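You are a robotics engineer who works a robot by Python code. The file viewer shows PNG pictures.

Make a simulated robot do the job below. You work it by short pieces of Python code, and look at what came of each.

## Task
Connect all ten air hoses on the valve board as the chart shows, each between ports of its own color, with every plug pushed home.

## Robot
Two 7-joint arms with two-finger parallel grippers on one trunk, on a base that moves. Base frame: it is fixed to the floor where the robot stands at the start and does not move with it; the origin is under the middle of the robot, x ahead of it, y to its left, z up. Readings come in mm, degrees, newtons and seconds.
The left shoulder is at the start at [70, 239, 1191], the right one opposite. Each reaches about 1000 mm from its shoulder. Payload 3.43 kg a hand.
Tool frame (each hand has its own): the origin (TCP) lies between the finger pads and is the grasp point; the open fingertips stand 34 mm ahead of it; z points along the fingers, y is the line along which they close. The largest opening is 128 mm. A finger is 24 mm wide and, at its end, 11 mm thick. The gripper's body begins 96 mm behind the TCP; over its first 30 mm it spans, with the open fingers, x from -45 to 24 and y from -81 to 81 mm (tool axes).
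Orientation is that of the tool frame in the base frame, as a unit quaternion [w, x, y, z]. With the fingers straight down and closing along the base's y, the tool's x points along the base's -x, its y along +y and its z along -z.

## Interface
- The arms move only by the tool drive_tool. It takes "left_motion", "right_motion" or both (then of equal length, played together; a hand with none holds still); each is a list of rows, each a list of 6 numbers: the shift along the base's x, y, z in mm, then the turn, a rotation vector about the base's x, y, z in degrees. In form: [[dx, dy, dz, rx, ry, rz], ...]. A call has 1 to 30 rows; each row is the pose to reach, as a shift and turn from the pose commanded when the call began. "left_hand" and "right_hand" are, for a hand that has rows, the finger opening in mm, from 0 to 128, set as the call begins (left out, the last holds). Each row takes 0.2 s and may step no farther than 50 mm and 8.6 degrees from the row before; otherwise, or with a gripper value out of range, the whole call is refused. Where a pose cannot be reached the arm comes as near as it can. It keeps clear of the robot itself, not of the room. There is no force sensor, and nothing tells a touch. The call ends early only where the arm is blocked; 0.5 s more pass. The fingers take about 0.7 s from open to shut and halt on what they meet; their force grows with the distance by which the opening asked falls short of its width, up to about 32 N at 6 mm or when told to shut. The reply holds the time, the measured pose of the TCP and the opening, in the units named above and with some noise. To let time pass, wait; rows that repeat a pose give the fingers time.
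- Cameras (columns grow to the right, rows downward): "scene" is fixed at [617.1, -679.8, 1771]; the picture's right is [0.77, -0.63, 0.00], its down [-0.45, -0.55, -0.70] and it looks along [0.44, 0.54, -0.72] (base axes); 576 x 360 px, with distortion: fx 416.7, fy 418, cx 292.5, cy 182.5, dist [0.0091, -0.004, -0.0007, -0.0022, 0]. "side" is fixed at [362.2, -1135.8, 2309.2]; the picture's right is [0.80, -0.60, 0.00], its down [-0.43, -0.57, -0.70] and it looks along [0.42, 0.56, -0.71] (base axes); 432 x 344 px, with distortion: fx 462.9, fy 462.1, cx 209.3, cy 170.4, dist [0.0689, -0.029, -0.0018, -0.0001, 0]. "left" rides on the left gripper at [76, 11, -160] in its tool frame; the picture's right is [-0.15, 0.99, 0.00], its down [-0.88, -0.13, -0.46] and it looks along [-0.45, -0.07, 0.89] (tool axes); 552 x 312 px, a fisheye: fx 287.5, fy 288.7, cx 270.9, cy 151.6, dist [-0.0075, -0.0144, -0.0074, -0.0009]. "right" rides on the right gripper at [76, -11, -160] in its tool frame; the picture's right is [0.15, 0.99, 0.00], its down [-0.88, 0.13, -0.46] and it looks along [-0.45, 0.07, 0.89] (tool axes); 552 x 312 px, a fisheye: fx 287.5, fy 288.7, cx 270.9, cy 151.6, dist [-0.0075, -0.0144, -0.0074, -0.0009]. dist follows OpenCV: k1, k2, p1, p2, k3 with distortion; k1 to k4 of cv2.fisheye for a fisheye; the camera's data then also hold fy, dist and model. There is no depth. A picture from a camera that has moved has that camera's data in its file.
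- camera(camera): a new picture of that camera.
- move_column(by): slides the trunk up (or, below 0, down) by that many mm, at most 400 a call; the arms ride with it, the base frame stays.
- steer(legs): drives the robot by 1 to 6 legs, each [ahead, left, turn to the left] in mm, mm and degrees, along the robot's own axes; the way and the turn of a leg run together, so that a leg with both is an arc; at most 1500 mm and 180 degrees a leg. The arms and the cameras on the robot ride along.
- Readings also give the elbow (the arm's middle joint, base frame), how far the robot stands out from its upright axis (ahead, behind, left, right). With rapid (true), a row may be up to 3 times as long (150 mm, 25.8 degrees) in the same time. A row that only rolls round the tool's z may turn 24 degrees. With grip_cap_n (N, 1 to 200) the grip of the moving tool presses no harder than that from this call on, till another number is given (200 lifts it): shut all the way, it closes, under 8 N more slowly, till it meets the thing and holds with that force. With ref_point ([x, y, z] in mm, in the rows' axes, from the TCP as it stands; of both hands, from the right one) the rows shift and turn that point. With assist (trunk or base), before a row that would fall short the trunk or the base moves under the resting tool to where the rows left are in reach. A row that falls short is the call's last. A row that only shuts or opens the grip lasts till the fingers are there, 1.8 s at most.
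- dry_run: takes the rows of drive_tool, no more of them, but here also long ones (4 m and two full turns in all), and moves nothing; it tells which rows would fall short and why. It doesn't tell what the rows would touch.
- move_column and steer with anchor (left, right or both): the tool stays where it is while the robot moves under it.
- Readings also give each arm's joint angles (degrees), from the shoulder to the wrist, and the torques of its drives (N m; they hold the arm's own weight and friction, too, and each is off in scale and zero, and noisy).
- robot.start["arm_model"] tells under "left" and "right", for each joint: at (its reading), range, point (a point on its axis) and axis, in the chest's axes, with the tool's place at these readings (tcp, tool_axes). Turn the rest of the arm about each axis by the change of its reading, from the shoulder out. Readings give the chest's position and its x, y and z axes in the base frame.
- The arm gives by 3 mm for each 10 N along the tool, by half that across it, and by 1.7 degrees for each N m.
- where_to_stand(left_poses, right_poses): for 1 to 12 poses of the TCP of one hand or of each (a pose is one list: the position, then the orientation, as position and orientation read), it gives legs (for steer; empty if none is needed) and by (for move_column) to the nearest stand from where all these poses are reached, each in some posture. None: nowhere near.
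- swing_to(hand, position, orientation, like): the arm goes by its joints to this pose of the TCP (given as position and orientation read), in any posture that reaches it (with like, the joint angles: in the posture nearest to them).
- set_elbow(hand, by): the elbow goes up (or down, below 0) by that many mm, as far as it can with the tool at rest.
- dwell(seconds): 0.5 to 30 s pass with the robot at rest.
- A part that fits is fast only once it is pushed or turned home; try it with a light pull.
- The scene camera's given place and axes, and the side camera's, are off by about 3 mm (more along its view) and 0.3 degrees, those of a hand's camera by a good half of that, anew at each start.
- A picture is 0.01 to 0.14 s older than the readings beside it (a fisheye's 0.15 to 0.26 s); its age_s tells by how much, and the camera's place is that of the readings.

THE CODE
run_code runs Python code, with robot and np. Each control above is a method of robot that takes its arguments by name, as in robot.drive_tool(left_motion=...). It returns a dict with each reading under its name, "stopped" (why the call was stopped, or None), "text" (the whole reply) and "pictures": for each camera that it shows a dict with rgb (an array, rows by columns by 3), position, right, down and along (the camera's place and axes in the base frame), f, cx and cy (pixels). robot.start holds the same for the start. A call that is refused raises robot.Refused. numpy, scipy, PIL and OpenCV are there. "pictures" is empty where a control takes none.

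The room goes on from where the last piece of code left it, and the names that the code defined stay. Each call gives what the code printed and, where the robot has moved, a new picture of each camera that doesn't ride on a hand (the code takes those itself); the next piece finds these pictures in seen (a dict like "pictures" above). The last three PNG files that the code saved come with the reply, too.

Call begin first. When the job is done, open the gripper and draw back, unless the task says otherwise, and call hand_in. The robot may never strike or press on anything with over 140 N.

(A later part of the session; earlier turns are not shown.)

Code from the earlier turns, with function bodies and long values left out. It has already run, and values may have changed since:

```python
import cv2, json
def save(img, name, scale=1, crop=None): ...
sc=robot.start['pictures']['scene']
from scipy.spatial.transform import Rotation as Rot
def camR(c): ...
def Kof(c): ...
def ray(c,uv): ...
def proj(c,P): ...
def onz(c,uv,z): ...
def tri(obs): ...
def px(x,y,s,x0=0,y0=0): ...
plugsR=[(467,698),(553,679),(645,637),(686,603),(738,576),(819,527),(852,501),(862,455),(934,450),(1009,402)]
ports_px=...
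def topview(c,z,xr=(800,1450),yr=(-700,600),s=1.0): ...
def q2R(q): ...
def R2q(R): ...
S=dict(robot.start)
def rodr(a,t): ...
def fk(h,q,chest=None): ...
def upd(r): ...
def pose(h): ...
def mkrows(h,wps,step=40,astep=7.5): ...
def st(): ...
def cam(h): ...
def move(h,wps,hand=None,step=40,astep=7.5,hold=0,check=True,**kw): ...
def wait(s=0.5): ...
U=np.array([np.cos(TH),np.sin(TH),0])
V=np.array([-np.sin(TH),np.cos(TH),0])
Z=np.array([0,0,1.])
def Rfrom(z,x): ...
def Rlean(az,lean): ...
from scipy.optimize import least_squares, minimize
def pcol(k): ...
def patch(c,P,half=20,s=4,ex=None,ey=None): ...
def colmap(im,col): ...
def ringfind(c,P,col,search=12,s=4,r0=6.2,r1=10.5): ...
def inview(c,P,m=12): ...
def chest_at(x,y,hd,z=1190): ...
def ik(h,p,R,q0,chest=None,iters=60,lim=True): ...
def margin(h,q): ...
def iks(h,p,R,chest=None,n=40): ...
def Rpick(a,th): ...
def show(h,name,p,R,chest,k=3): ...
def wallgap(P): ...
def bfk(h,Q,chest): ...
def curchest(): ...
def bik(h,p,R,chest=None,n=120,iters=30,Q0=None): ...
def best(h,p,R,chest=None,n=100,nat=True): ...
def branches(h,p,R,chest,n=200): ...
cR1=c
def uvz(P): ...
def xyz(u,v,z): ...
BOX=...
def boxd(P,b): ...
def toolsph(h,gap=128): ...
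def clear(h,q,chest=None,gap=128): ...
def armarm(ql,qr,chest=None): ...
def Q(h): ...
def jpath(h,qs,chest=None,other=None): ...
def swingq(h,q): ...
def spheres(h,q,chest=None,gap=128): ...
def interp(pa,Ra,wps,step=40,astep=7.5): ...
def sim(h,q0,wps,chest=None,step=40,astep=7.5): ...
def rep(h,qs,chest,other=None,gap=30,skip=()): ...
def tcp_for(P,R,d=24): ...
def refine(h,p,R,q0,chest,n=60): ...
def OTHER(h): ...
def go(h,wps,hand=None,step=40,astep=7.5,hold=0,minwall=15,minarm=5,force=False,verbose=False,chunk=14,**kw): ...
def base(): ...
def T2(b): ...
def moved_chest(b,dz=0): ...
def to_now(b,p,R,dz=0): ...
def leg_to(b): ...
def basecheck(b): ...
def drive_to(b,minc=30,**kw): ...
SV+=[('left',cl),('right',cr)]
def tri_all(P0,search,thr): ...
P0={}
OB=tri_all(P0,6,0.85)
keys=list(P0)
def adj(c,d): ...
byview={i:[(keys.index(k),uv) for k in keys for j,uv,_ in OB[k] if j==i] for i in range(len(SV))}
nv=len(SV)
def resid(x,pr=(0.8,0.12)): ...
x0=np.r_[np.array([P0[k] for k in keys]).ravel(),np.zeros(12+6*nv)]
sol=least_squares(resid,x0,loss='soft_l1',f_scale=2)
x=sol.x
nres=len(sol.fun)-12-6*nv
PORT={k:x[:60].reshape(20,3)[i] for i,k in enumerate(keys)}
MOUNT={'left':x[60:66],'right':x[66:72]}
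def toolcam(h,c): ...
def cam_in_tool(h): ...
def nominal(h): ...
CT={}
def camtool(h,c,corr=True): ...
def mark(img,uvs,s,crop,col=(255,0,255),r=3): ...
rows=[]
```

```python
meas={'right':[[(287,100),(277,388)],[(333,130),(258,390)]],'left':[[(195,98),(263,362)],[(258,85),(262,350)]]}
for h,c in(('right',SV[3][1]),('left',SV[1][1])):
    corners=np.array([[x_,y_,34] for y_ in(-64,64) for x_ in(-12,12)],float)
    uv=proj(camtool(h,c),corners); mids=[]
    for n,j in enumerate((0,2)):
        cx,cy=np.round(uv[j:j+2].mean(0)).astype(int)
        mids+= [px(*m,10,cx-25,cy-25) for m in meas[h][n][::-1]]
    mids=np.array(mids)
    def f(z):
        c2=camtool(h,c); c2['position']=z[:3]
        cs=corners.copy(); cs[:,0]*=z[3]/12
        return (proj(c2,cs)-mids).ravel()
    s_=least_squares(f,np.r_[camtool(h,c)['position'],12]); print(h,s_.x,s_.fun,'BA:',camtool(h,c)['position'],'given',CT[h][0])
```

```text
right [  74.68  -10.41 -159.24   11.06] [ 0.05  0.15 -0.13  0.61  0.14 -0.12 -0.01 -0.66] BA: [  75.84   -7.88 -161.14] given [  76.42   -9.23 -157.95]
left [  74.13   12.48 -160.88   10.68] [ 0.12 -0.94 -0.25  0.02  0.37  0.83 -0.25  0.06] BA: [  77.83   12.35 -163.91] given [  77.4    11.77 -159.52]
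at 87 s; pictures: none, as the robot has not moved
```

```python
from scipy.spatial import ConvexHull
CFIT={'right':np.array([74.68,-10.41,-159.24]),'left':np.array([74.13,12.48,-160.88])}
VIEWD=x[72:].reshape(nv,6).copy()
def corr(h,c,v=None):
    d=MOUNT[h]+(0 if v is None else v); return adj(c,np.r_[d[:3],np.radians(d[3:])])
SVC=[corr(h,c,VIEWD[i]) for i,(h,c) in enumerate(SV)]
def frame_of(a):
    a=np.array(a,float); a=a/np.linalg.norm(a); ref=Z if abs(a[2])<0.9 else U
    e1=np.cross(ref,a); e1/=np.linalg.norm(e1); return a,e1,np.cross(a,e1)
def prism(C,a,s0,s1,W,n=8,e1=None,W1=None):
    a,f1,f2=frame_of(a)
    if e1 is not None: f1=e1-a*(e1@a); f1/=np.linalg.norm(f1); f2=np.cross(a,f1)
    t=(np.arange(n)+.5)*2*np.pi/n; ring=(np.outer(np.cos(t),f1)+np.outer(np.sin(t),f2))/2/np.cos(np.pi/n)
    return np.r_[C+a*s0+ring*W,C+a*s1+ring*(W if W1 is None else W1)]
def sdist(uv,G):
    eq=ConvexHull(uv).equations; return (G@eq[:,:2].T+eq[:,2]).max(1)
def soft(uv,G,sig=0.45): return 1/(1+np.exp(np.clip(sdist(uv,G)/sig,-30,30)))
def chroma(im,col):
    f=im.astype(np.float32); r,g,b=f[...,0],f[...,1],f[...,2]
    if col=='k': return -(r+g+b)/3
    if col=='r': return (r-g)/(r+g+20)
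    if col=='b': return (b-r)/(b+r+20)
    if col=='y': return (r-b)/(r+b+20)
PL,PW=24.,14.
def plug_res(c,col,C,a,L,W,win):
    G,m=win
    s=soft(proj(c,prism(C,a,-L/2,L/2,W)),G)
    a_=a/np.linalg.norm(a); toward=(c['position']-C)@a_
    occ=soft(proj(c,prism(C,a,L/2,L/2+8,6,12)),G) if toward>0 else soft(proj(c,prism(C,a,-L/2-10,-L/2,9,12)),G)
    s=s*(1-occ)
    A=np.c_[s,np.ones(len(s))]; k=np.linalg.lstsq(A,m,rcond=None)[0]
    return (A@k-m)/(m.std()+1e-6)
def window(c,col,C,a,grow=3.5):
    uv=proj(c,prism(C,a,-PL/2,PL/2,PW)); x0,y0=np.floor(uv.min(0)-grow-1).astype(int); x1,y1=np.ceil(uv.max(0)+grow+1).astype(int)
    h_,w_=c['rgb'].shape[:2]; x0=max(x0,0);y0=max(y0,0);x1=min(x1,w_-1);y1=min(y1,h_-1)
    X,Y=np.meshgrid(np.arange(x0,x1+1),np.arange(y0,y1+1)); G=np.c_[X.ravel(),Y.ravel()].astype(float)
    k=sdist(uv,G)<grow; m=chroma(c['rgb'][y0:y1+1,x0:x1+1],col).ravel()
    return G[k],m[k]
def yawvec(y,p=0): return np.array([np.cos(np.radians(y))*np.cos(np.radians(p)),np.sin(np.radians(y))*np.cos(np.radians(p)),np.sin(np.radians(p))])
def blob(c,col,C,rad=22):
    "coarse: the fat spot of this colour near C, on C's level"
    im=patch(c,C,rad+14,2); m=chroma(im,col); m=cv2.GaussianBlur(m,(0,0),9)[28:-28,28:-28]
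    iy,ix=np.unravel_index(m.argmax(),m.shape); return np.array(C)-V*(ix/2-rad)-U*(iy/2-rad)
def fit_plug(cs,col,C,yaw,freez=False,size=False):
    C=np.array(C,float); L,W=PL,PW
    for grow in(5,3.5):
        wins=[window(c,col,C,yawvec(yaw),grow) for c in cs]
        def f(z):
            C_=np.array([z[0],z[1],z[3] if freez else C[2]])
            return np.concatenate([plug_res(c,col,C_,yawvec(z[2]),z[4] if size else PL,z[5] if size else PW,w) for c,w in zip(cs,wins)])
        z0=np.r_[C[0],C[1],yaw,C[2],L,W]
        s=least_squares(lambda d:f(z0+d),np.zeros(6),diff_step=None,x_scale=1,jac=lambda d:np.stack([(f(z0+d+e*0.05)-f(z0+d-e*0.05))/0.1 for e in np.eye(6)],1),max_nfev=15)
        z=z0+s.x; C=np.array([z[0],z[1],z[3] if freez else C[2]]); yaw=z[2]; L,W=z[4],z[5]
    return C,yaw,L,W,float(np.sqrt(np.mean(s.fun**2)))
HCOL='krbbrbryrb'
RP=[onz(sc,px(*a,5,120,90),793)+np.array([4,-10,0]) for a in plugsR]
for i,vs in[(1,[0,2,3]),(2,[0,2,3]),(3,[0,2,3]),(0,[0,2]),(6,[0,3,6]),(8,[0,6,11])]:
    cs=[SVC[j] for j in vs]
    P,e=tri([(c,proj(c,blob(c,HCOL[i],RP[i],14))) for c in cs])
    print(i,P,np.round(e,1),fit_plug(cs,HCOL[i],P,-86,True,True))
```

```text
1 [974.17  36.35 787.81] [0.2 0.5 0.3] (array([973.99,  35.08, 787.11]), np.float64(-88.2597748023896), np.float64(23.26653263181344), np.float64(12.16144538104488), 0.18627102987843833)
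2 [1033.57   27.48  788.54] [0.1 1.  0.7] (array([1034.3 ,   27.08,  786.93]), np.float64(-84.75121388064981), np.float64(23.378996433077848), np.float64(12.07263191779874), 0.22931899414620327)
3 [1069.35   33.22  787.49] [0.2 0.8 0.5] (array([1069.94,   32.54,  786.78]), np.float64(-85.4406148921189), np.float64(23.29784481569096), np.float64(11.802911651412627), 0.20737619661792586)
0 [928.1   51.69 796.47] [0.2 0.5] (array([927.42,  53.27, 789.98]), np.float64(-88.04403390993605), np.float64(23.295487954072012), np.float64(13.37430093906165), 0.5408128193793806)
6 [1202.78   33.26  789.55] [0.1 0.2 0.4] (array([1204.73,   33.56,  786.7 ]), np.float64(-86.06619824695504), np.float64(22.617695500939945), np.float64(11.531870228276738), 0.159467009625548)
8 [1274.06   33.57  789.56] [0.3 0.5 0.7] (array([1276.65,   33.91,  786.32]), np.float64(-87.20708401204013), np.float64(23.081255866507036), np.float64(11.882463633821406), 0.15542724986463274)
at 87 s; pictures: none, as the robot has not moved
```

```python
BOX['table']=((893,-625,700),(1365,440,781))
B1=(450,-90,6); print(basecheck(B1)); drive_to(B1)
BP=(470,20,18)
qw=np.array([36,0,-28,112,-25,-85,-60.])
p,R,_,_=fk('left',qw)
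go('left',[(p,R)],verbose=True); st()
upd(robot.set_elbow(hand='left',by=-100)); st()
print(basecheck(BP))
```

```text
{}
left plan True [ 60.  23. -65. 113.  -4. -97. -20.] {'marg': (6, 4)}
left [1174.5   96.8 1264.5] z [0.91, 0.27, -0.32] x [-0.28, 0.96, 0.02] gap 128.0 q [61.2, 23.4, -66.2, 113.3, -4.2, -97.3, -19.6] elb [840.0, 334.2, 1237.3]
right [1022.  -392.1 1001.1] z [0.18, 0.18, -0.97] x [-0.67, -0.7, -0.26] gap 128.1 q [79.5, 65.6, -108.2, 113.3, 69.6, -51.9, 13.4] elb [784.3, -677.0, 1373.5]
base [453.0, -89.6, 5.8] chest [458.0, -91.6, 1421.8] out [796.0, 299.0, 457.0, 698.0] t 92.3
left [1173.9   97.7 1264.1] z [0.91, 0.27, -0.31] x [-0.28, 0.96, 0.02] gap 128.0 q [44.3, 12.1, -42.8, 113.4, -17.3, -92.6, -43.5] elb [799.6, 254.7, 1136.0]
right [1022.  -391.8 1001.1] z [0.18, 0.18, -0.97] x [-0.67, -0.7, -0.26] gap 128.1 q [79.4, 65.5, -108.3, 113.2, 69.5, -51.8, 13.5] elb [784.2, -673.5, 1374.7]
base [453.0, -89.6, 5.8] chest [458.2, -91.8, 1422.0] out [795.0, 299.0, 381.0, 698.0] t 93.9
{'lwall': -15}
at 94 s; pictures: scene, side
```

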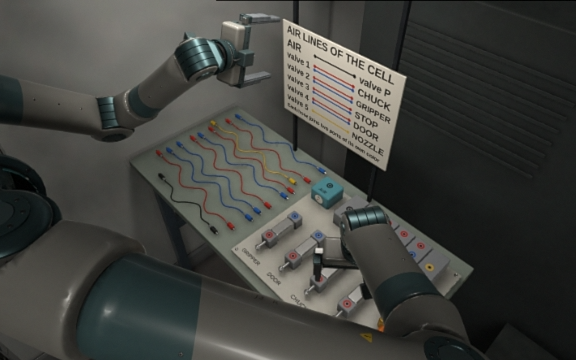

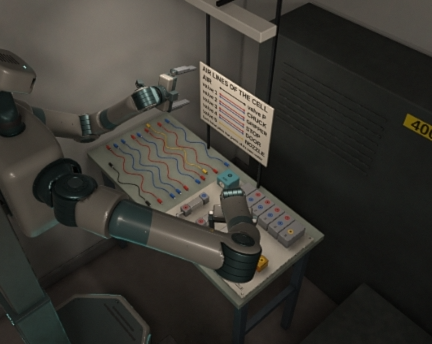

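```python
upd(robot.set_elbow(hand='left',by=-100)); st()
print(basecheck(BP))
drive_to(BP,minc=25); st()
RR=Rpick(yawvec(-88),45)
Ck=np.array([927.4,53.3,787])
qs,ok=sim('right',Q('right'),[([950,-80,960],Rlean(-100,15)),(tcp_for(Ck+Z*70,RR),RR),(tcp_for(Ck,RR),RR)])
print(ok,np.round(qs[::4]),np.round(qs[-1]),rep('right',qs,None,Q('left')))
```

```text
left [1174.2   98.2 1264. ] z [0.91, 0.27, -0.31] x [-0.28, 0.96, 0.02] gap 128.0 q [31.9, -8.5, -19.9, 113.4, -29.2, -80.6, -70.9] elb [752.4, 108.5, 1080.1]
right [1022.1 -391.6 1001.2] z [0.18, 0.18, -0.97] x [-0.67, -0.7, -0.26] gap 128.1 q [79.5, 65.5, -108.2, 113.2, 69.5, -52.0, 13.6] elb [784.2, -673.5, 1374.7]
base [453.0, -89.6, 5.8] chest [457.1, -92.1, 1420.6] out [796.0, 299.0, 305.0, 698.0] t 95.6
{}
left [1134.1  356.2 1264.5] z [0.83, 0.46, -0.31] x [-0.48, 0.88, 0.02] gap 128.0 q [31.9, -8.4, -19.9, 113.4, -29.2, -80.6, -70.8] elb [718.2, 279.0, 1078.2]
right [1090.2 -154.5  999.8] z [0.14, 0.22, -0.97] x [-0.5, -0.83, -0.26] gap 128.1 q [79.4, 65.5, -108.2, 113.2, 69.6, -52.0, 13.6] elb [919.4, -481.9, 1373.9]
base [467.4, 17.3, 18.4] chest [473.5, 17.2, 1421.1] out [795.0, 299.0, 304.0, 699.0] t 97.7
True [[  79.   65. -109.  115.   68.  -52.   13.]
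 [  76.   63. -111.  122.   62.  -52.   13.]
 [  73.   58. -113.  127.   55.  -53.   13.]
 [  74.   44. -114.  122.   59.  -68.   19.]
 [  74.   29. -116.  112.   66.  -79.   22.]
 [  72.   16. -118.   99.   74.  -88.   20.]
 [  68.    2. -120.   80.   81.  -98.   14.]
 [  62.   -4. -123.   65.   79.  -97.    7.]] [  60.   -5. -124.   61.   79.  -95.    6.] {'marg': (6, 15), 'table': 15, 'board': 71, 'arm': 66}
at 98 s; pictures: scene, side
```

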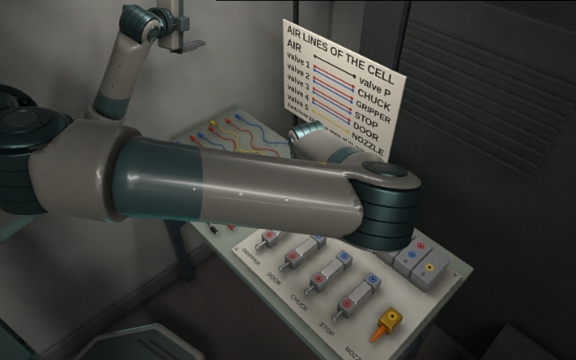

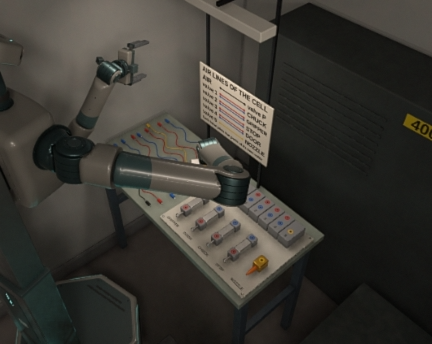

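```python
go('right',[([950,-80,960],Rlean(-100,15)),(tcp_for(Ck+Z*45,RR),RR)],hand=40,verbose=True); wait(); st()
c=cam('right'); save(c['rgb'],'a.png',2)
cc=corr('right',c); uv=proj(cc,prism(Ck,yawvec(-88),-12,12,14)); m=uv.mean(0).astype(int)
save(mark(c['rgb'],uv,8,(m[0]-50,max(0,m[1]-40),m[0]+50,m[1]+50)),'b.png')
```

```text
right plan True [  64.   -2. -122.   72.   81.  -99.   11.] {'marg': (6, 16), 'table': 63, 'board': 57, 'arm': 72}
left [1132.2  357.7 1263.5] z [0.83, 0.46, -0.31] x [-0.48, 0.88, 0.02] gap 128.0 q [31.9, -8.5, -20.1, 113.5, -29.4, -80.7, -70.8] elb [718.8, 276.6, 1078.4]
right [925.1  69.1 849.9] z [0.03, -0.71, -0.71] x [0.03, -0.71, 0.71] gap 40.3 q [64.3, -1.0, -121.3, 72.6, 79.7, -99.2, 11.0] elb [956.5, -34.5, 1223.7]
base [467.4, 17.4, 18.4] chest [474.3, 22.3, 1421.3] out [795.0, 299.0, 308.0, 309.0] t 102.4
at 102 s; pictures: scene, side, a.png, b.png
```

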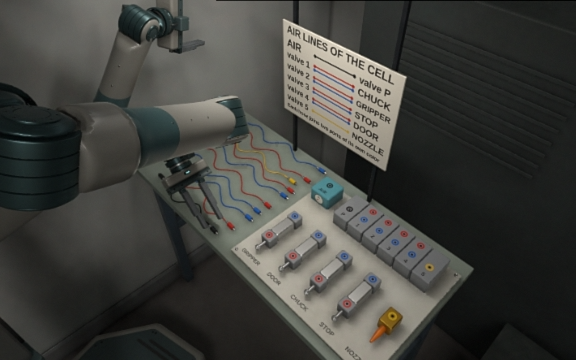

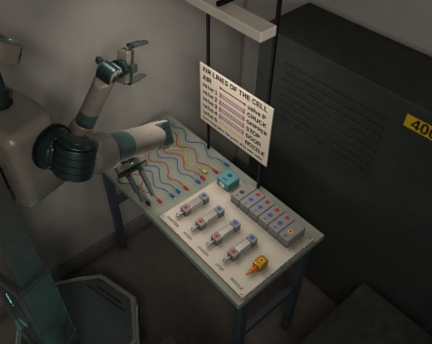

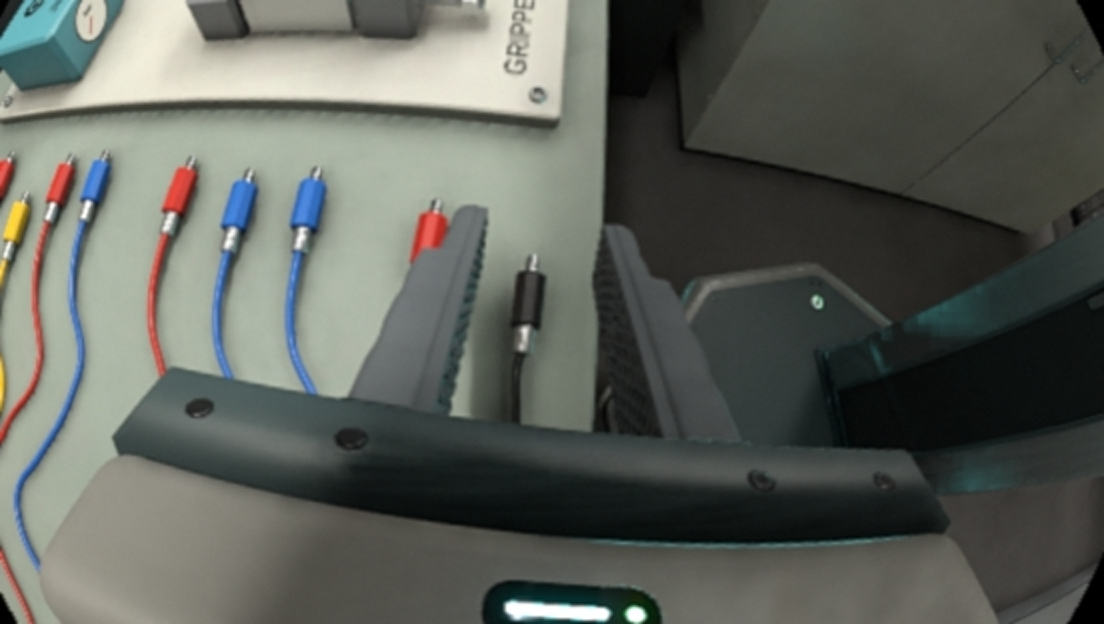

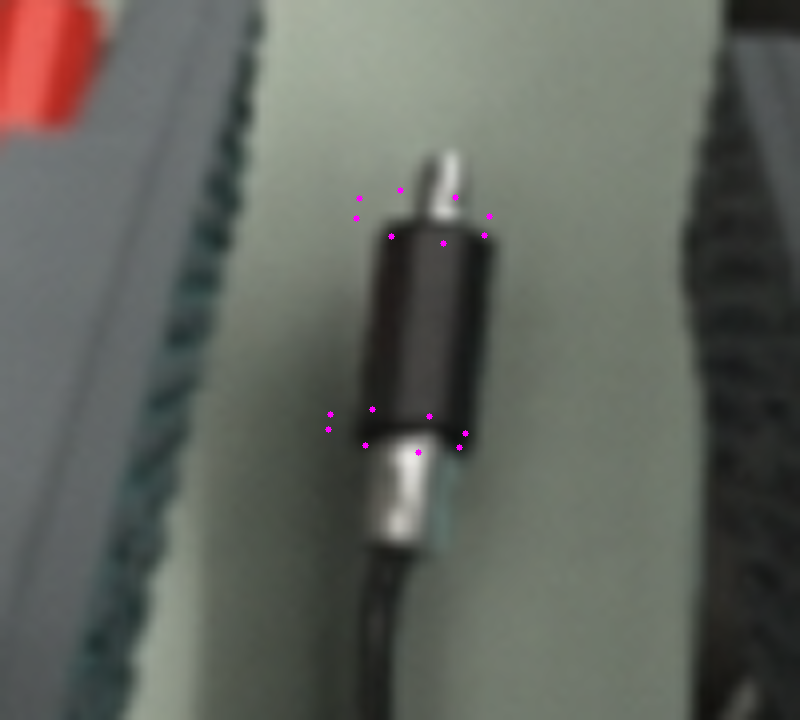

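```python
PW=12.6; ZP=787.0
def tcam(h,c):
    "the picture's camera in true tool axes"
    c2=camtool(h,c); c2['position']=CFIT[h].copy(); return c2
def truetool(h,cc):
    ct=tcam(h,cc); R=camR(cc).T@camR(ct); return cc['position']-R@CFIT[h],R
def grasp_pose(C,yaw,th=45,back=6.5,h0=0.3,zt=None):
    a=yawvec(yaw); R=Rpick(a,th)
    corner=np.array(C)-a*back+Z*(h0-PW/2)
    return corner-R@np.array([-12,0,34.]),R
def look_plug(h,col,C,yaw,coarse=True,pic=None):
    c=cam(h); cc=corr(h,c); C=np.array([C[0],C[1],ZP])
    if coarse: C=blob(cc,col,C,coarse if coarse is not True else 8)
    C,yaw,_,_,e=fit_plug([cc],col,C,yaw)
    pt,Rt=truetool(h,cc)
    if pic:
        uv=proj(cc,prism(C,yawvec(yaw),-12,12,PW)); m=uv.mean(0).astype(int)
        save(mark(c['rgb'],uv,7,(max(0,m[0]-60),max(0,m[1]-40),m[0]+60,m[1]+50)),pic)
    return C,yaw,e,pt,Rt,c
C,yaw,e,pt,Rt,c=look_plug('right','k',Ck,-88,False,'a.png'); print(C,yaw,e,pt,pose('right')[0])
# check the camera's height by the other plugs
cc=corr('right',c)
for i,P in[(2,[1034.3,27.08,787]),(3,[1069.94,32.54,787]),(6,[1204.73,33.56,787])]:
    print(i,fit_plug([cc],HCOL[i],blob(cc,HCOL[i],np.array(P),8),-86)[0]-P)
pg,Rg=grasp_pose(C,yaw)
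p,R=pose('right')
go('right',[(p+(pg-pt)+Z*12,Rg@Rt.T@R)],hand=30,step=15); wait()
C,yaw,e,pt,Rt,c=look_plug('right','k',C,yaw,False,'b.png'); pg,Rg=grasp_pose(C,yaw); print(C,yaw,e,pg-pt,S['right_joint torques'])
```

```text
[925.53  55.67 787.  ] -88.25033428341344 0.6904668095065186 [924.25  70.92 852.5 ] [925.1  69.1 849.9]
2 [-1.94  1.01  0.  ]
3 [-1.99  0.9   0.  ]
6 [-2.58  0.42  0.  ]
[925.18  56.94 787.  ] -88.37357334295749 0.7064225013869435 [  0.28  -0.29 -11.38] [23.98, -1.67, 4.23, 2.66, 0.07, -1.34, 0.58]
at 104 s; pictures: scene, side, a.png, b.png
```

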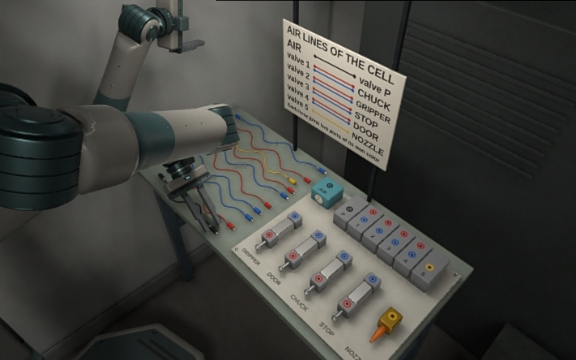

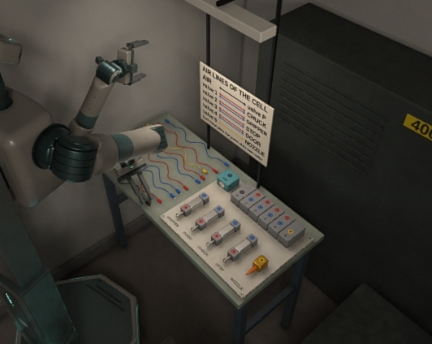

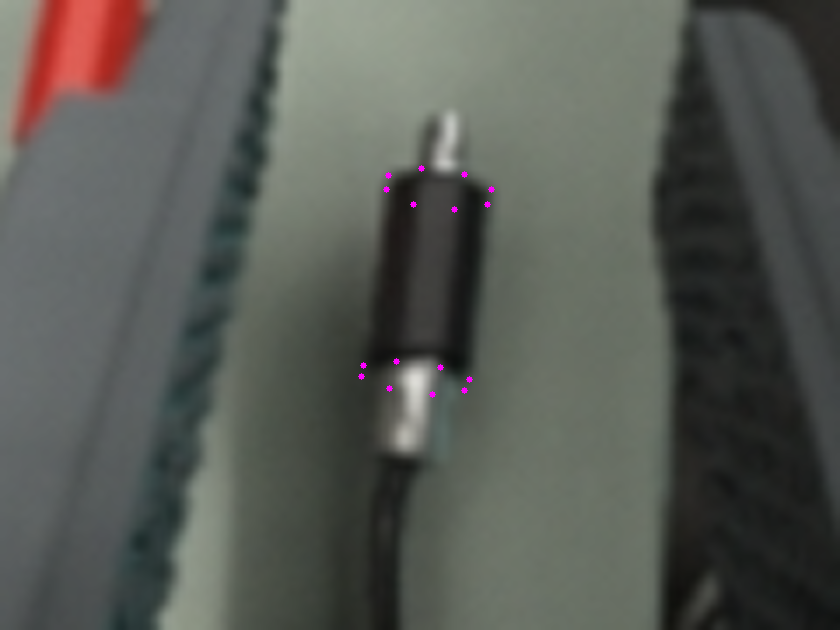

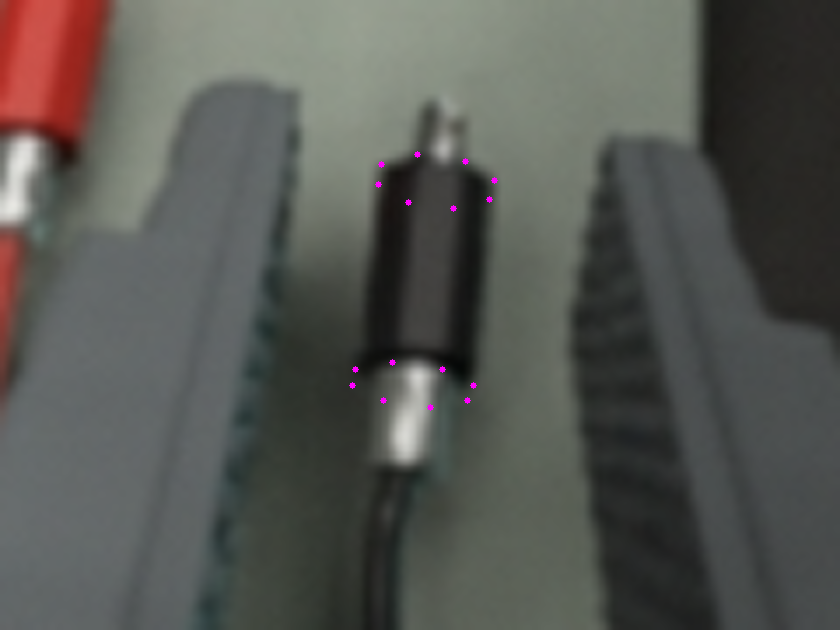

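```python
def nudge(h,d,rv=(0,0,0),hold=1,hand=None,n=1,**kw):
    rows=[[*map(float,np.array(d)*(i+1)/n),*map(float,np.array(rv)*(i+1)/n)] for i in range(n)]; rows+=[rows[-1]]*hold
    a={h+'_motion':rows}
    if hand is not None: a[h+'_hand']=hand
    r=upd(robot.drive_tool(**a,**kw))
    for ln in r['text'].split('\n'):
        if 'short' in ln or 'block' in ln or 'reach' in ln: print('!!',ln)
    return r
def tq(h): return np.array(S[h+'_joint torques'],float)
def wrenchJ(h):
    p,R,pts,ax=fk(h,Q(h)); return np.cross(ax,(p+R[:,2]*34)-pts)/1000   # torque per N at the fingertips
def force(h,t0):
    J=wrenchJ(h); return np.linalg.lstsq(J,-(tq(h)-t0),rcond=None)[0]
nudge('right',[0.3,-0.3,-6]); t0=tq('right'); z0=pose('right')[0]; print(z0,t0)
print(wrenchJ('right')[:,2])
for i in range(9):
    nudge('right',[0,0,-1]); f=force('right',t0); print(i+1,pose('right')[0]-z0,tq('right')-t0,f)
    if abs(f[2])>6: break
```

```text
[925.9  78.2 818.3] [22.73 -2.68  4.3   2.87  0.04 -1.35  0.54]
[ 0.37 -0.06  0.09  0.02  0.02 -0.19  0.  ]
1 [ 0.6 -1.6 -2.6] [ 0.06 -0.06 -0.46 -0.56 -0.03  0.1  -0.06] [-0.7  -0.08  0.99]
2 [ 0.2 -1.8 -2.8] [ 0.15  0.01 -0.27 -0.47 -0.05  0.07 -0.04] [-0.67 -0.11  0.69]
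3 [-0.3 -0.8 -4.8] [ 0.17 -0.32 -0.36 -0.83 -0.08  0.11 -0.08] [-0.96 -0.54  1.2 ]
4 [-0.4 -0.9 -4.1] [-0.03 -0.15 -0.24 -0.84 -0.06  0.06 -0.02] [-0.82 -0.33  1.29]
5 [-0.3 -0.9 -4.4] [-0.33  0.08 -0.13 -0.49 -0.13  0.31  0.02] [-0.67 -0.28  1.96]
6 [-0.3 -0.9 -4.4] [-0.34 -0.11 -0.67 -0.82 -0.09  0.44  0.02] [-1.03 -0.35  2.74]
7 [-0.3 -0.8 -4.5] [-1.83  0.2  -0.52 -0.94 -0.18  1.05  0.04] [-0.91 -0.43  6.28]
at 108 s; pictures: scene, side
```

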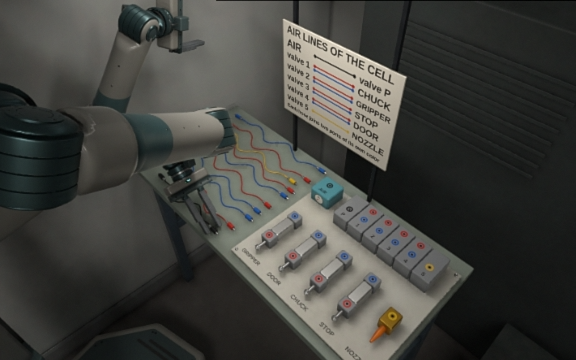

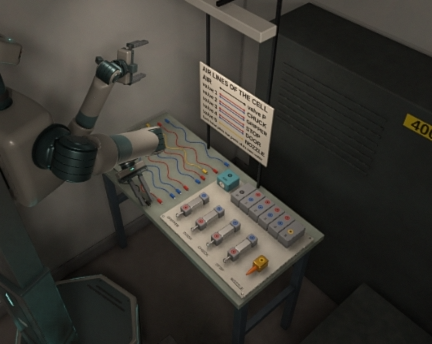

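```python
def chroma(im,col):
    f=im.astype(np.float32); r,g,b=f[...,0],f[...,1],f[...,2]
    if col=='k': 
        I=(r+g+b)/3; return -np.clip(I,52,78)
    if col=='r': return (r-g)/(r+g+20)
    if col=='b': return (b-r)/(b+r+20)
    if col=='y': return (r-b)/(r+b+20)
PW=12.2;PL=23.5
nudge('right',[0,0,2.0]); wait(); print(pose('right')[0],force('right',t0))
C,yaw,e,pt,Rt,c0=look_plug('right','k',C,yaw,False,'a.png'); pg,Rg=grasp_pose(C,yaw); print(C,yaw,e,pg-pt, 'in tool',Rt.T@(C-pt),Rt.T@yawvec(yaw))
nudge('right',[0,0,0],hand=0,hold=4); wait(); print(S['right_finger_gap'],pose('right')[0],force('right',t0))
c1=cam('right')
nudge('right',[0,0,30],n=2); wait(); print(S['right_finger_gap'])
c2=cam('right')
CR={'right':(225,75,325,195),'left':(215,75,315,195)}
def crop(h,c,s=6,g=1.3): 
    x0,y0,x1,y1=CR[h]; return cv2.resize(np.clip(c['rgb'][y0:y1,x0:x1]*g,0,255).astype(np.uint8),None,fx=s,fy=s,interpolation=cv2.INTER_CUBIC)
save(np.hstack([crop('right',c_,5) for c_ in(c0,c1,c2)]),'b.png')
```

```text
[925.9  77.1 813.9] [-0.85  0.46 -0.12]
[926.34  56.77 787.  ] -87.31546536288694 0.591499222402085 [-0.42 -0.56 -1.58] in tool [-4.23  0.27 35.98] [ 0.7  -0.01  0.71]
12.1 [925.6  77.5 814. ] [-1.06 -0.09  0.21]
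12.1
at 113 s; pictures: scene, side, a.png, b.png
```

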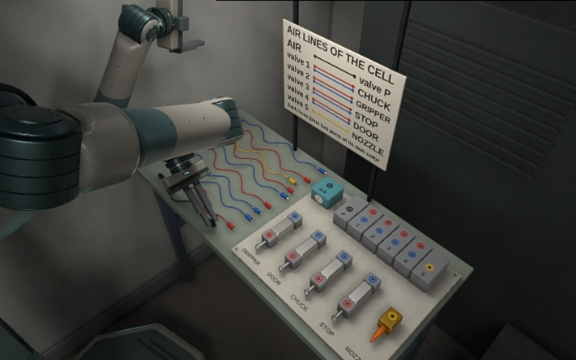

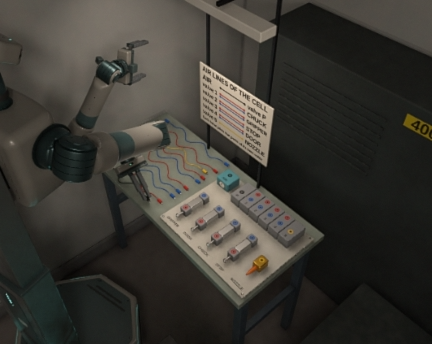

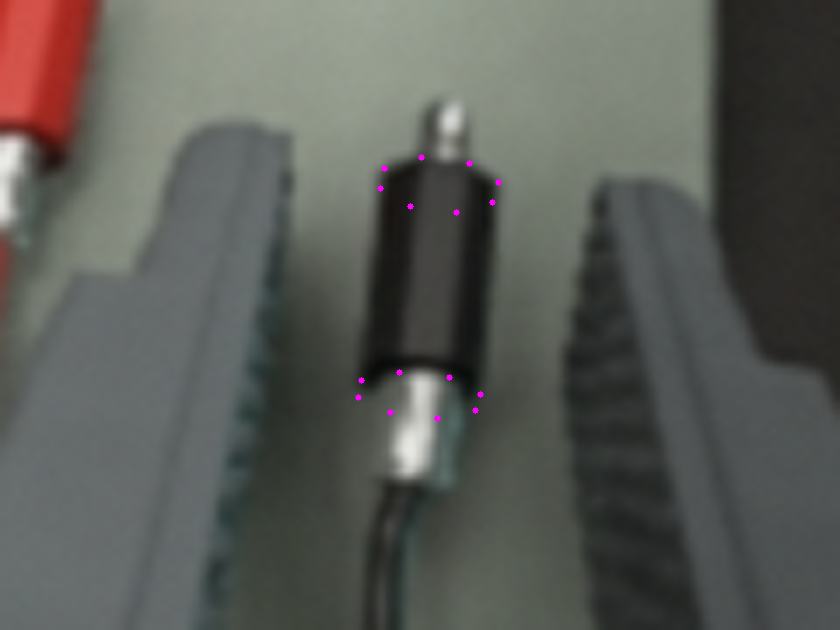

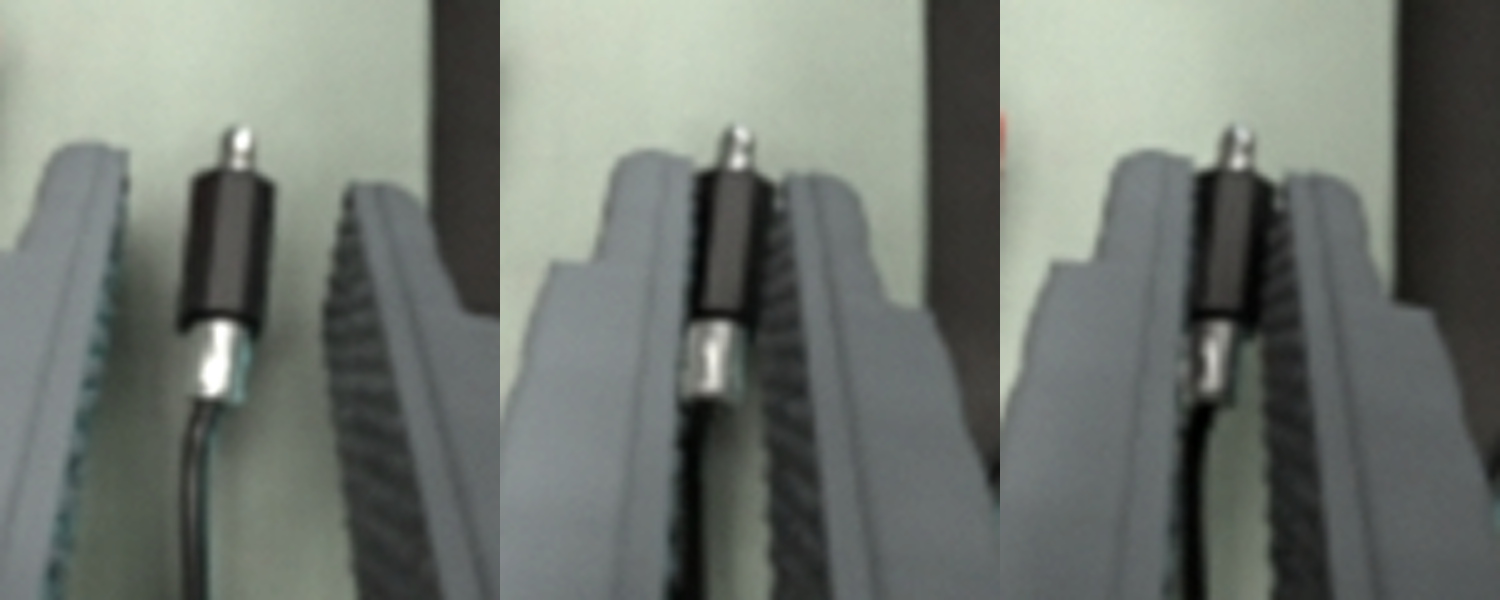

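```python
HELD={'right':dict(c=np.array([-3.7,0.1,35.1]),a=np.array([1,0,1.])/2**.5,col='k',ref=c2)}
def plugpos(h):
    p,R=pose(h); return p+R@HELD[h]['c']
def tcp_plug(h,P,R): return np.array(P,float)-R@HELD[h]['c']
def arc(h,P1,R1,n=6):
    "waypoints that carry the plug on a straight line while the tool turns"
    P0_=plugpos(h); R0_=pose(h)[1]; rv=Rot.from_matrix(R1@R0_.T).as_rotvec(); out=[]
    for i in range(1,n+1):
        R=Rot.from_rotvec(rv*i/n).as_matrix()@R0_; out.append((tcp_plug(h,P0_+(np.array(P1)-P0_)*i/n,R),R))
    return out
go('right',arc('right',[927,55,835],Rlean(-92,45),13),verbose=True); wait(); st()
c3=cam('right'); cl=cam('left')
save(c3['rgb'],'a.png',2); save(cl['rgb'],'b.png',2); save(np.hstack([crop('right',c_,5) for c_ in(c2,c3)]),'c.png')
```

```text
right plan True [  53.   50. -110.  107.   38.  -11.    9.] {'marg': (6, 21), 'table': 60, 'board': 32, 'arm': 74}
left [1133.6  355.7 1263.9] z [0.83, 0.46, -0.32] x [-0.48, 0.88, 0.02] gap 128.0 q [31.8, -8.4, -20.0, 113.3, -29.4, -80.5, -70.7] elb [718.0, 272.3, 1081.0]
right [927.1  27.  857. ] z [-0.03, 0.71, -0.71] x [0.03, -0.71, -0.71] gap 12.1 q [52.5, 50.1, -109.4, 107.1, 39.5, -11.2, 7.2] elb [923.7, -406.8, 1234.1]
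base [467.4, 17.4, 18.4] chest [473.8, 18.1, 1422.5] out [795.0, 299.0, 305.0, 632.0] t 117.0
at 117 s; pictures: scene, side, a.png, b.png, c.png
```

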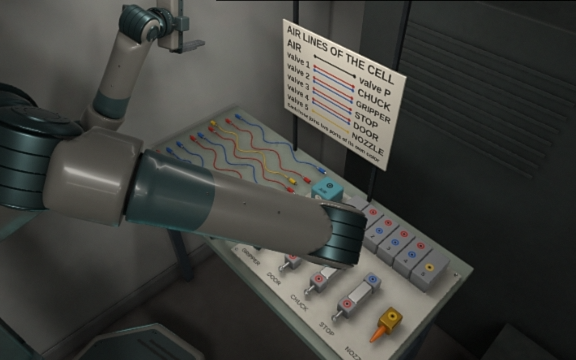

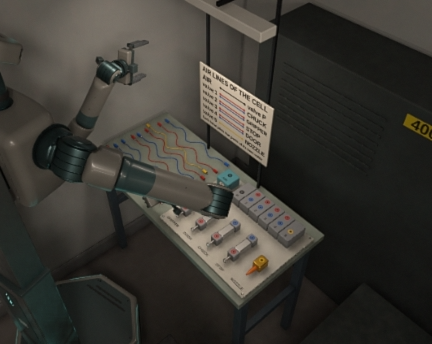

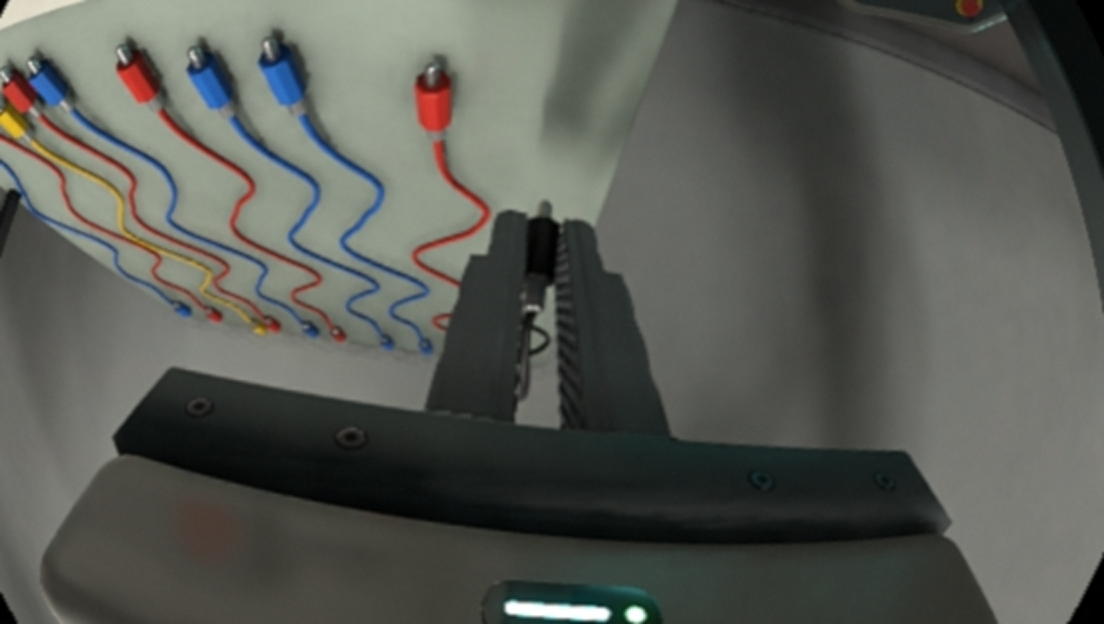

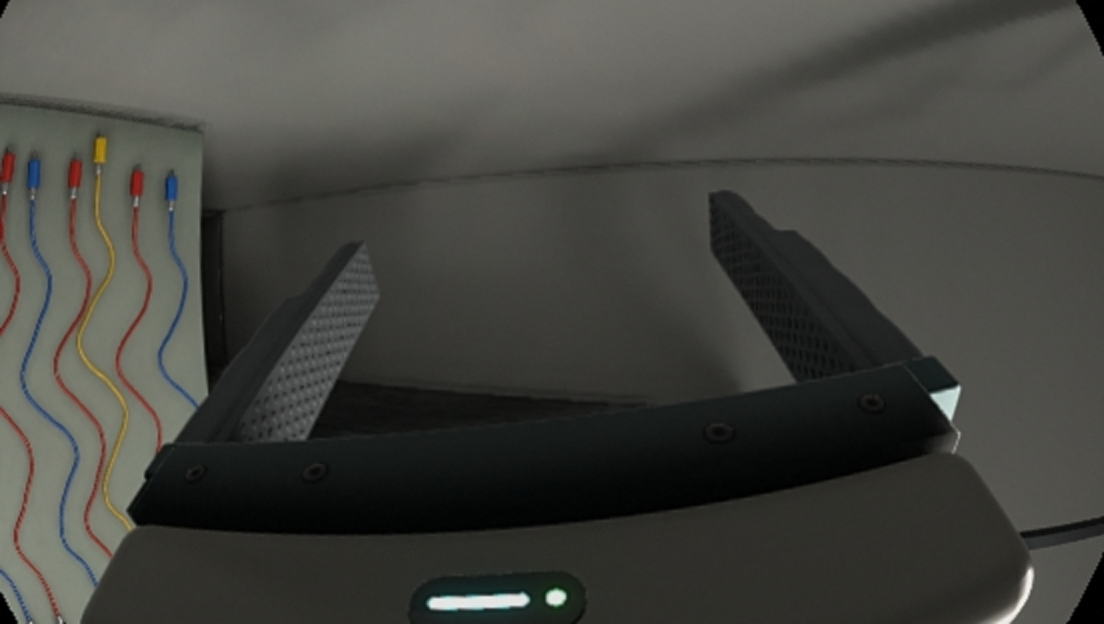

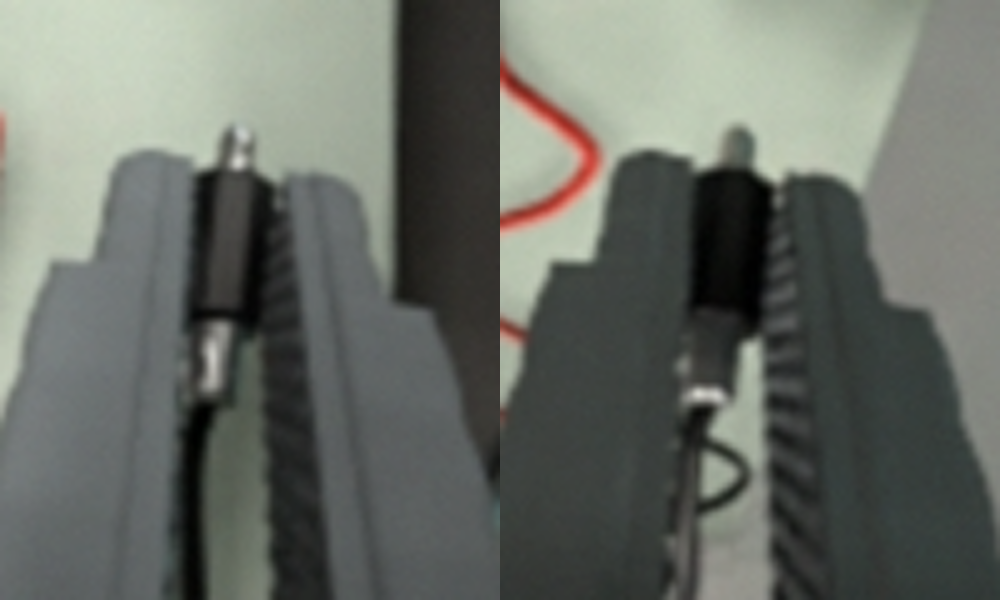

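```python
RL=Rpick(yawvec(93),45)
go('left',[([1000,370,1080],Rpick(yawvec(60),45)),([915,340,930],Rpick(yawvec(85),38))],hand=40,verbose=True); wait(); st()
cl=cam('left'); save(cl['rgb'],'a.png',2)
```

```text
left plan False [  11.   -5.  -28.  102.  -41. -112. -102.] {'marg': (6, 1), 'wall': 52}
left [914.5 340.  930. ] z [0.05, 0.61, -0.79] x [0.07, 0.79, 0.61] gap 40.1 q [10.0, -7.9, -24.7, 101.5, -43.7, -109.4, -104.3] elb [580.5, 232.0, 1011.5]
right [927.   27.4 857. ] z [-0.03, 0.71, -0.71] x [0.03, -0.71, -0.71] gap 12.1 q [52.7, 50.1, -109.4, 107.2, 39.6, -11.3, 7.2] elb [924.6, -408.6, 1234.5]
base [467.4, 17.4, 18.4] chest [473.4, 19.2, 1421.5] out [568.0, 299.0, 305.0, 632.0] t 122.3
at 122 s; pictures: scene, side, a.png
```

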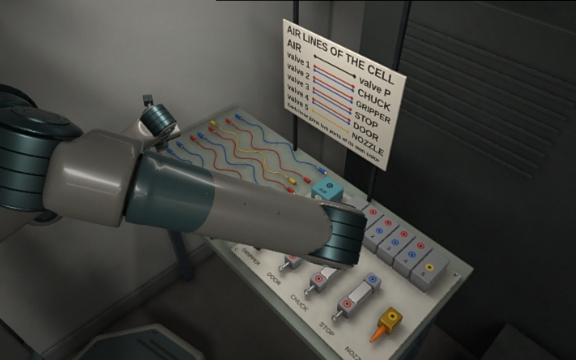

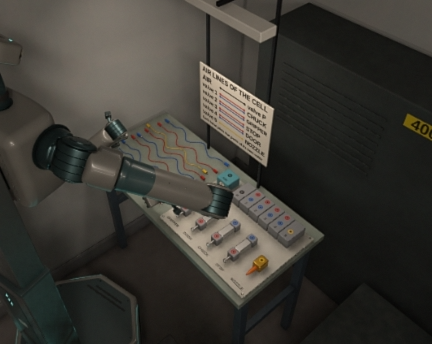

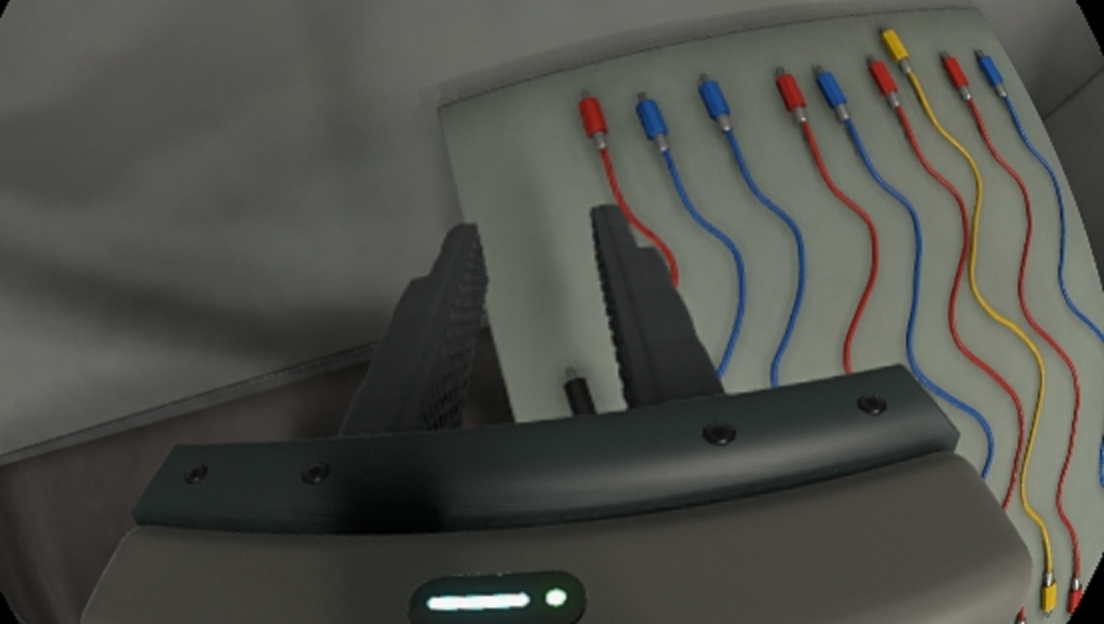

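```python
cc=corr('left',cl); C=onz(cc,px(579,397,2),ZP); tip=onz(cc,px(572,370,2),ZP); print(C,tip)
yaw=92
pg,Rg=grasp_pose(C,yaw)
qs,ok=sim('left',Q('left'),[(pg+Z*35,Rg),(pg,Rg)]); print(ok,np.round(qs[-1]),rep('left',qs,None,Q('right')))
go('left',[(pg+Z*35,Rg)],verbose=True); wait()
C,yaw,e,pt,Rt,c=look_plug('left','k',C,yaw,6,'a.png'); print(C,yaw,e); save(c['rgb'],'b.png',2); save(cam('right')['rgb'],'c.png',2); st()
```

```text
[915.07 306.66 787.  ] [914.35 322.1  787.  ]
True [ 10. -14. -27.  73. -51. -98. -79.] {'marg': (6, 7), 'table': 25, 'arm': 78}
left plan True [   9.  -14.  -28.   80.  -52. -103.  -84.] {'marg': (6, 8), 'table': 62, 'arm': 87}
[922.06 302.49 787.  ] 73.57616338925565 0.8878665419502093
left [915.8 285.  848.1] z [-0.02, 0.71, -0.71] x [-0.03, 0.71, 0.71] gap 40.1 q [13.6, -7.4, -38.2, 80.1, -41.1, -109.4, -76.8] elb [603.0, 234.6, 1016.7]
right [927.   27.3 857. ] z [-0.03, 0.71, -0.71] x [0.03, -0.71, -0.71] gap 12.1 q [52.6, 50.1, -109.4, 107.1, 39.6, -11.3, 7.2] elb [924.6, -408.6, 1234.5]
base [467.4, 17.4, 18.4] chest [473.5, 19.0, 1422.0] out [557.0, 299.0, 304.0, 632.0] t 124.7
at 125 s; pictures: scene, side, a.png, b.png, c.png
```

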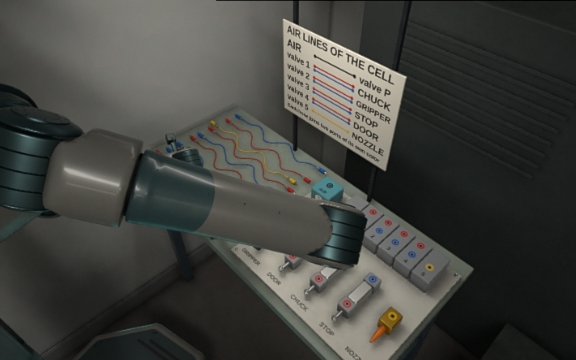

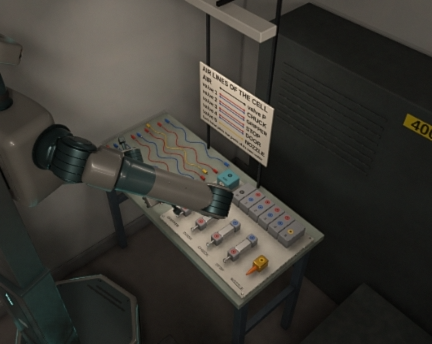

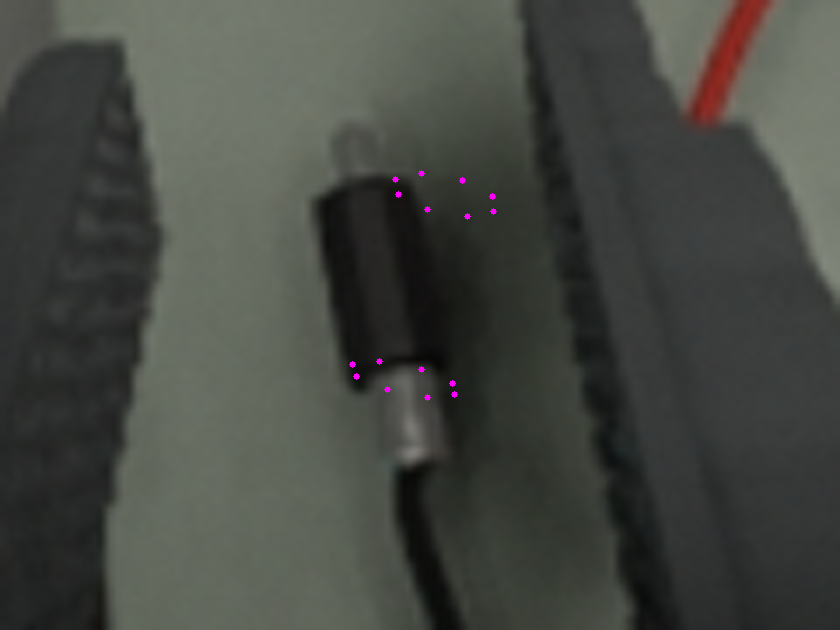

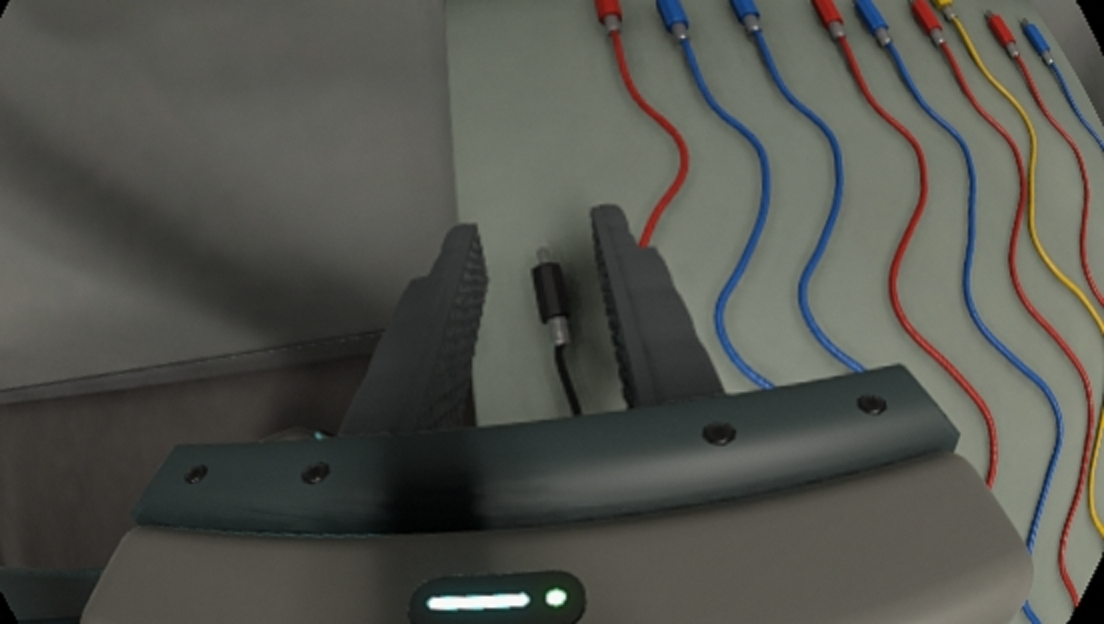

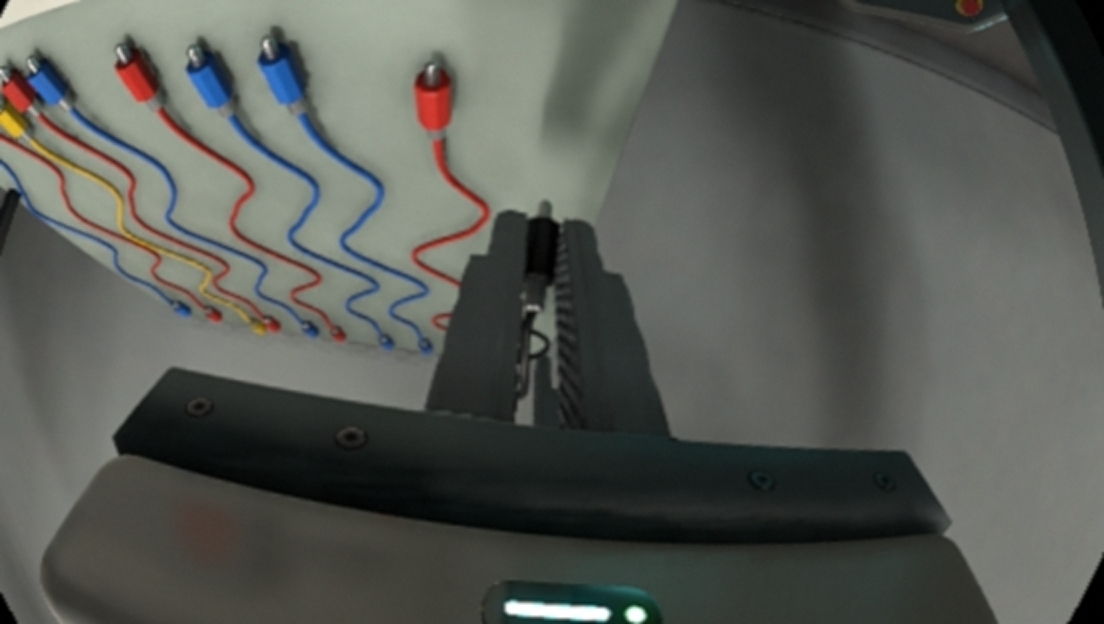

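```python
def chroma(im,col):
    f=im.astype(np.float32); r,g,b=f[...,0],f[...,1],f[...,2]
    if col=='k': 
        I=(r+g+b)/3; return np.clip((r-g)/(r+g+4)/0.06+1,0,1)*np.clip((68-I)/12,0,1)
    if col=='r': return (r-g)/(r+g+20)
    if col=='b': return (b-r)/(b+r+20)
    if col=='y': return (r-b)/(r+b+20)
PL=22.5
C,yaw,e,pt,Rt,c=look_plug('left','k',[917,304,787],94,False,'a.png'); print(C,yaw,e)
```

```text
[917.77 303.41 787.  ] 88.73815099161865 0.5298295593117163
at 125 s; pictures: a.png
```

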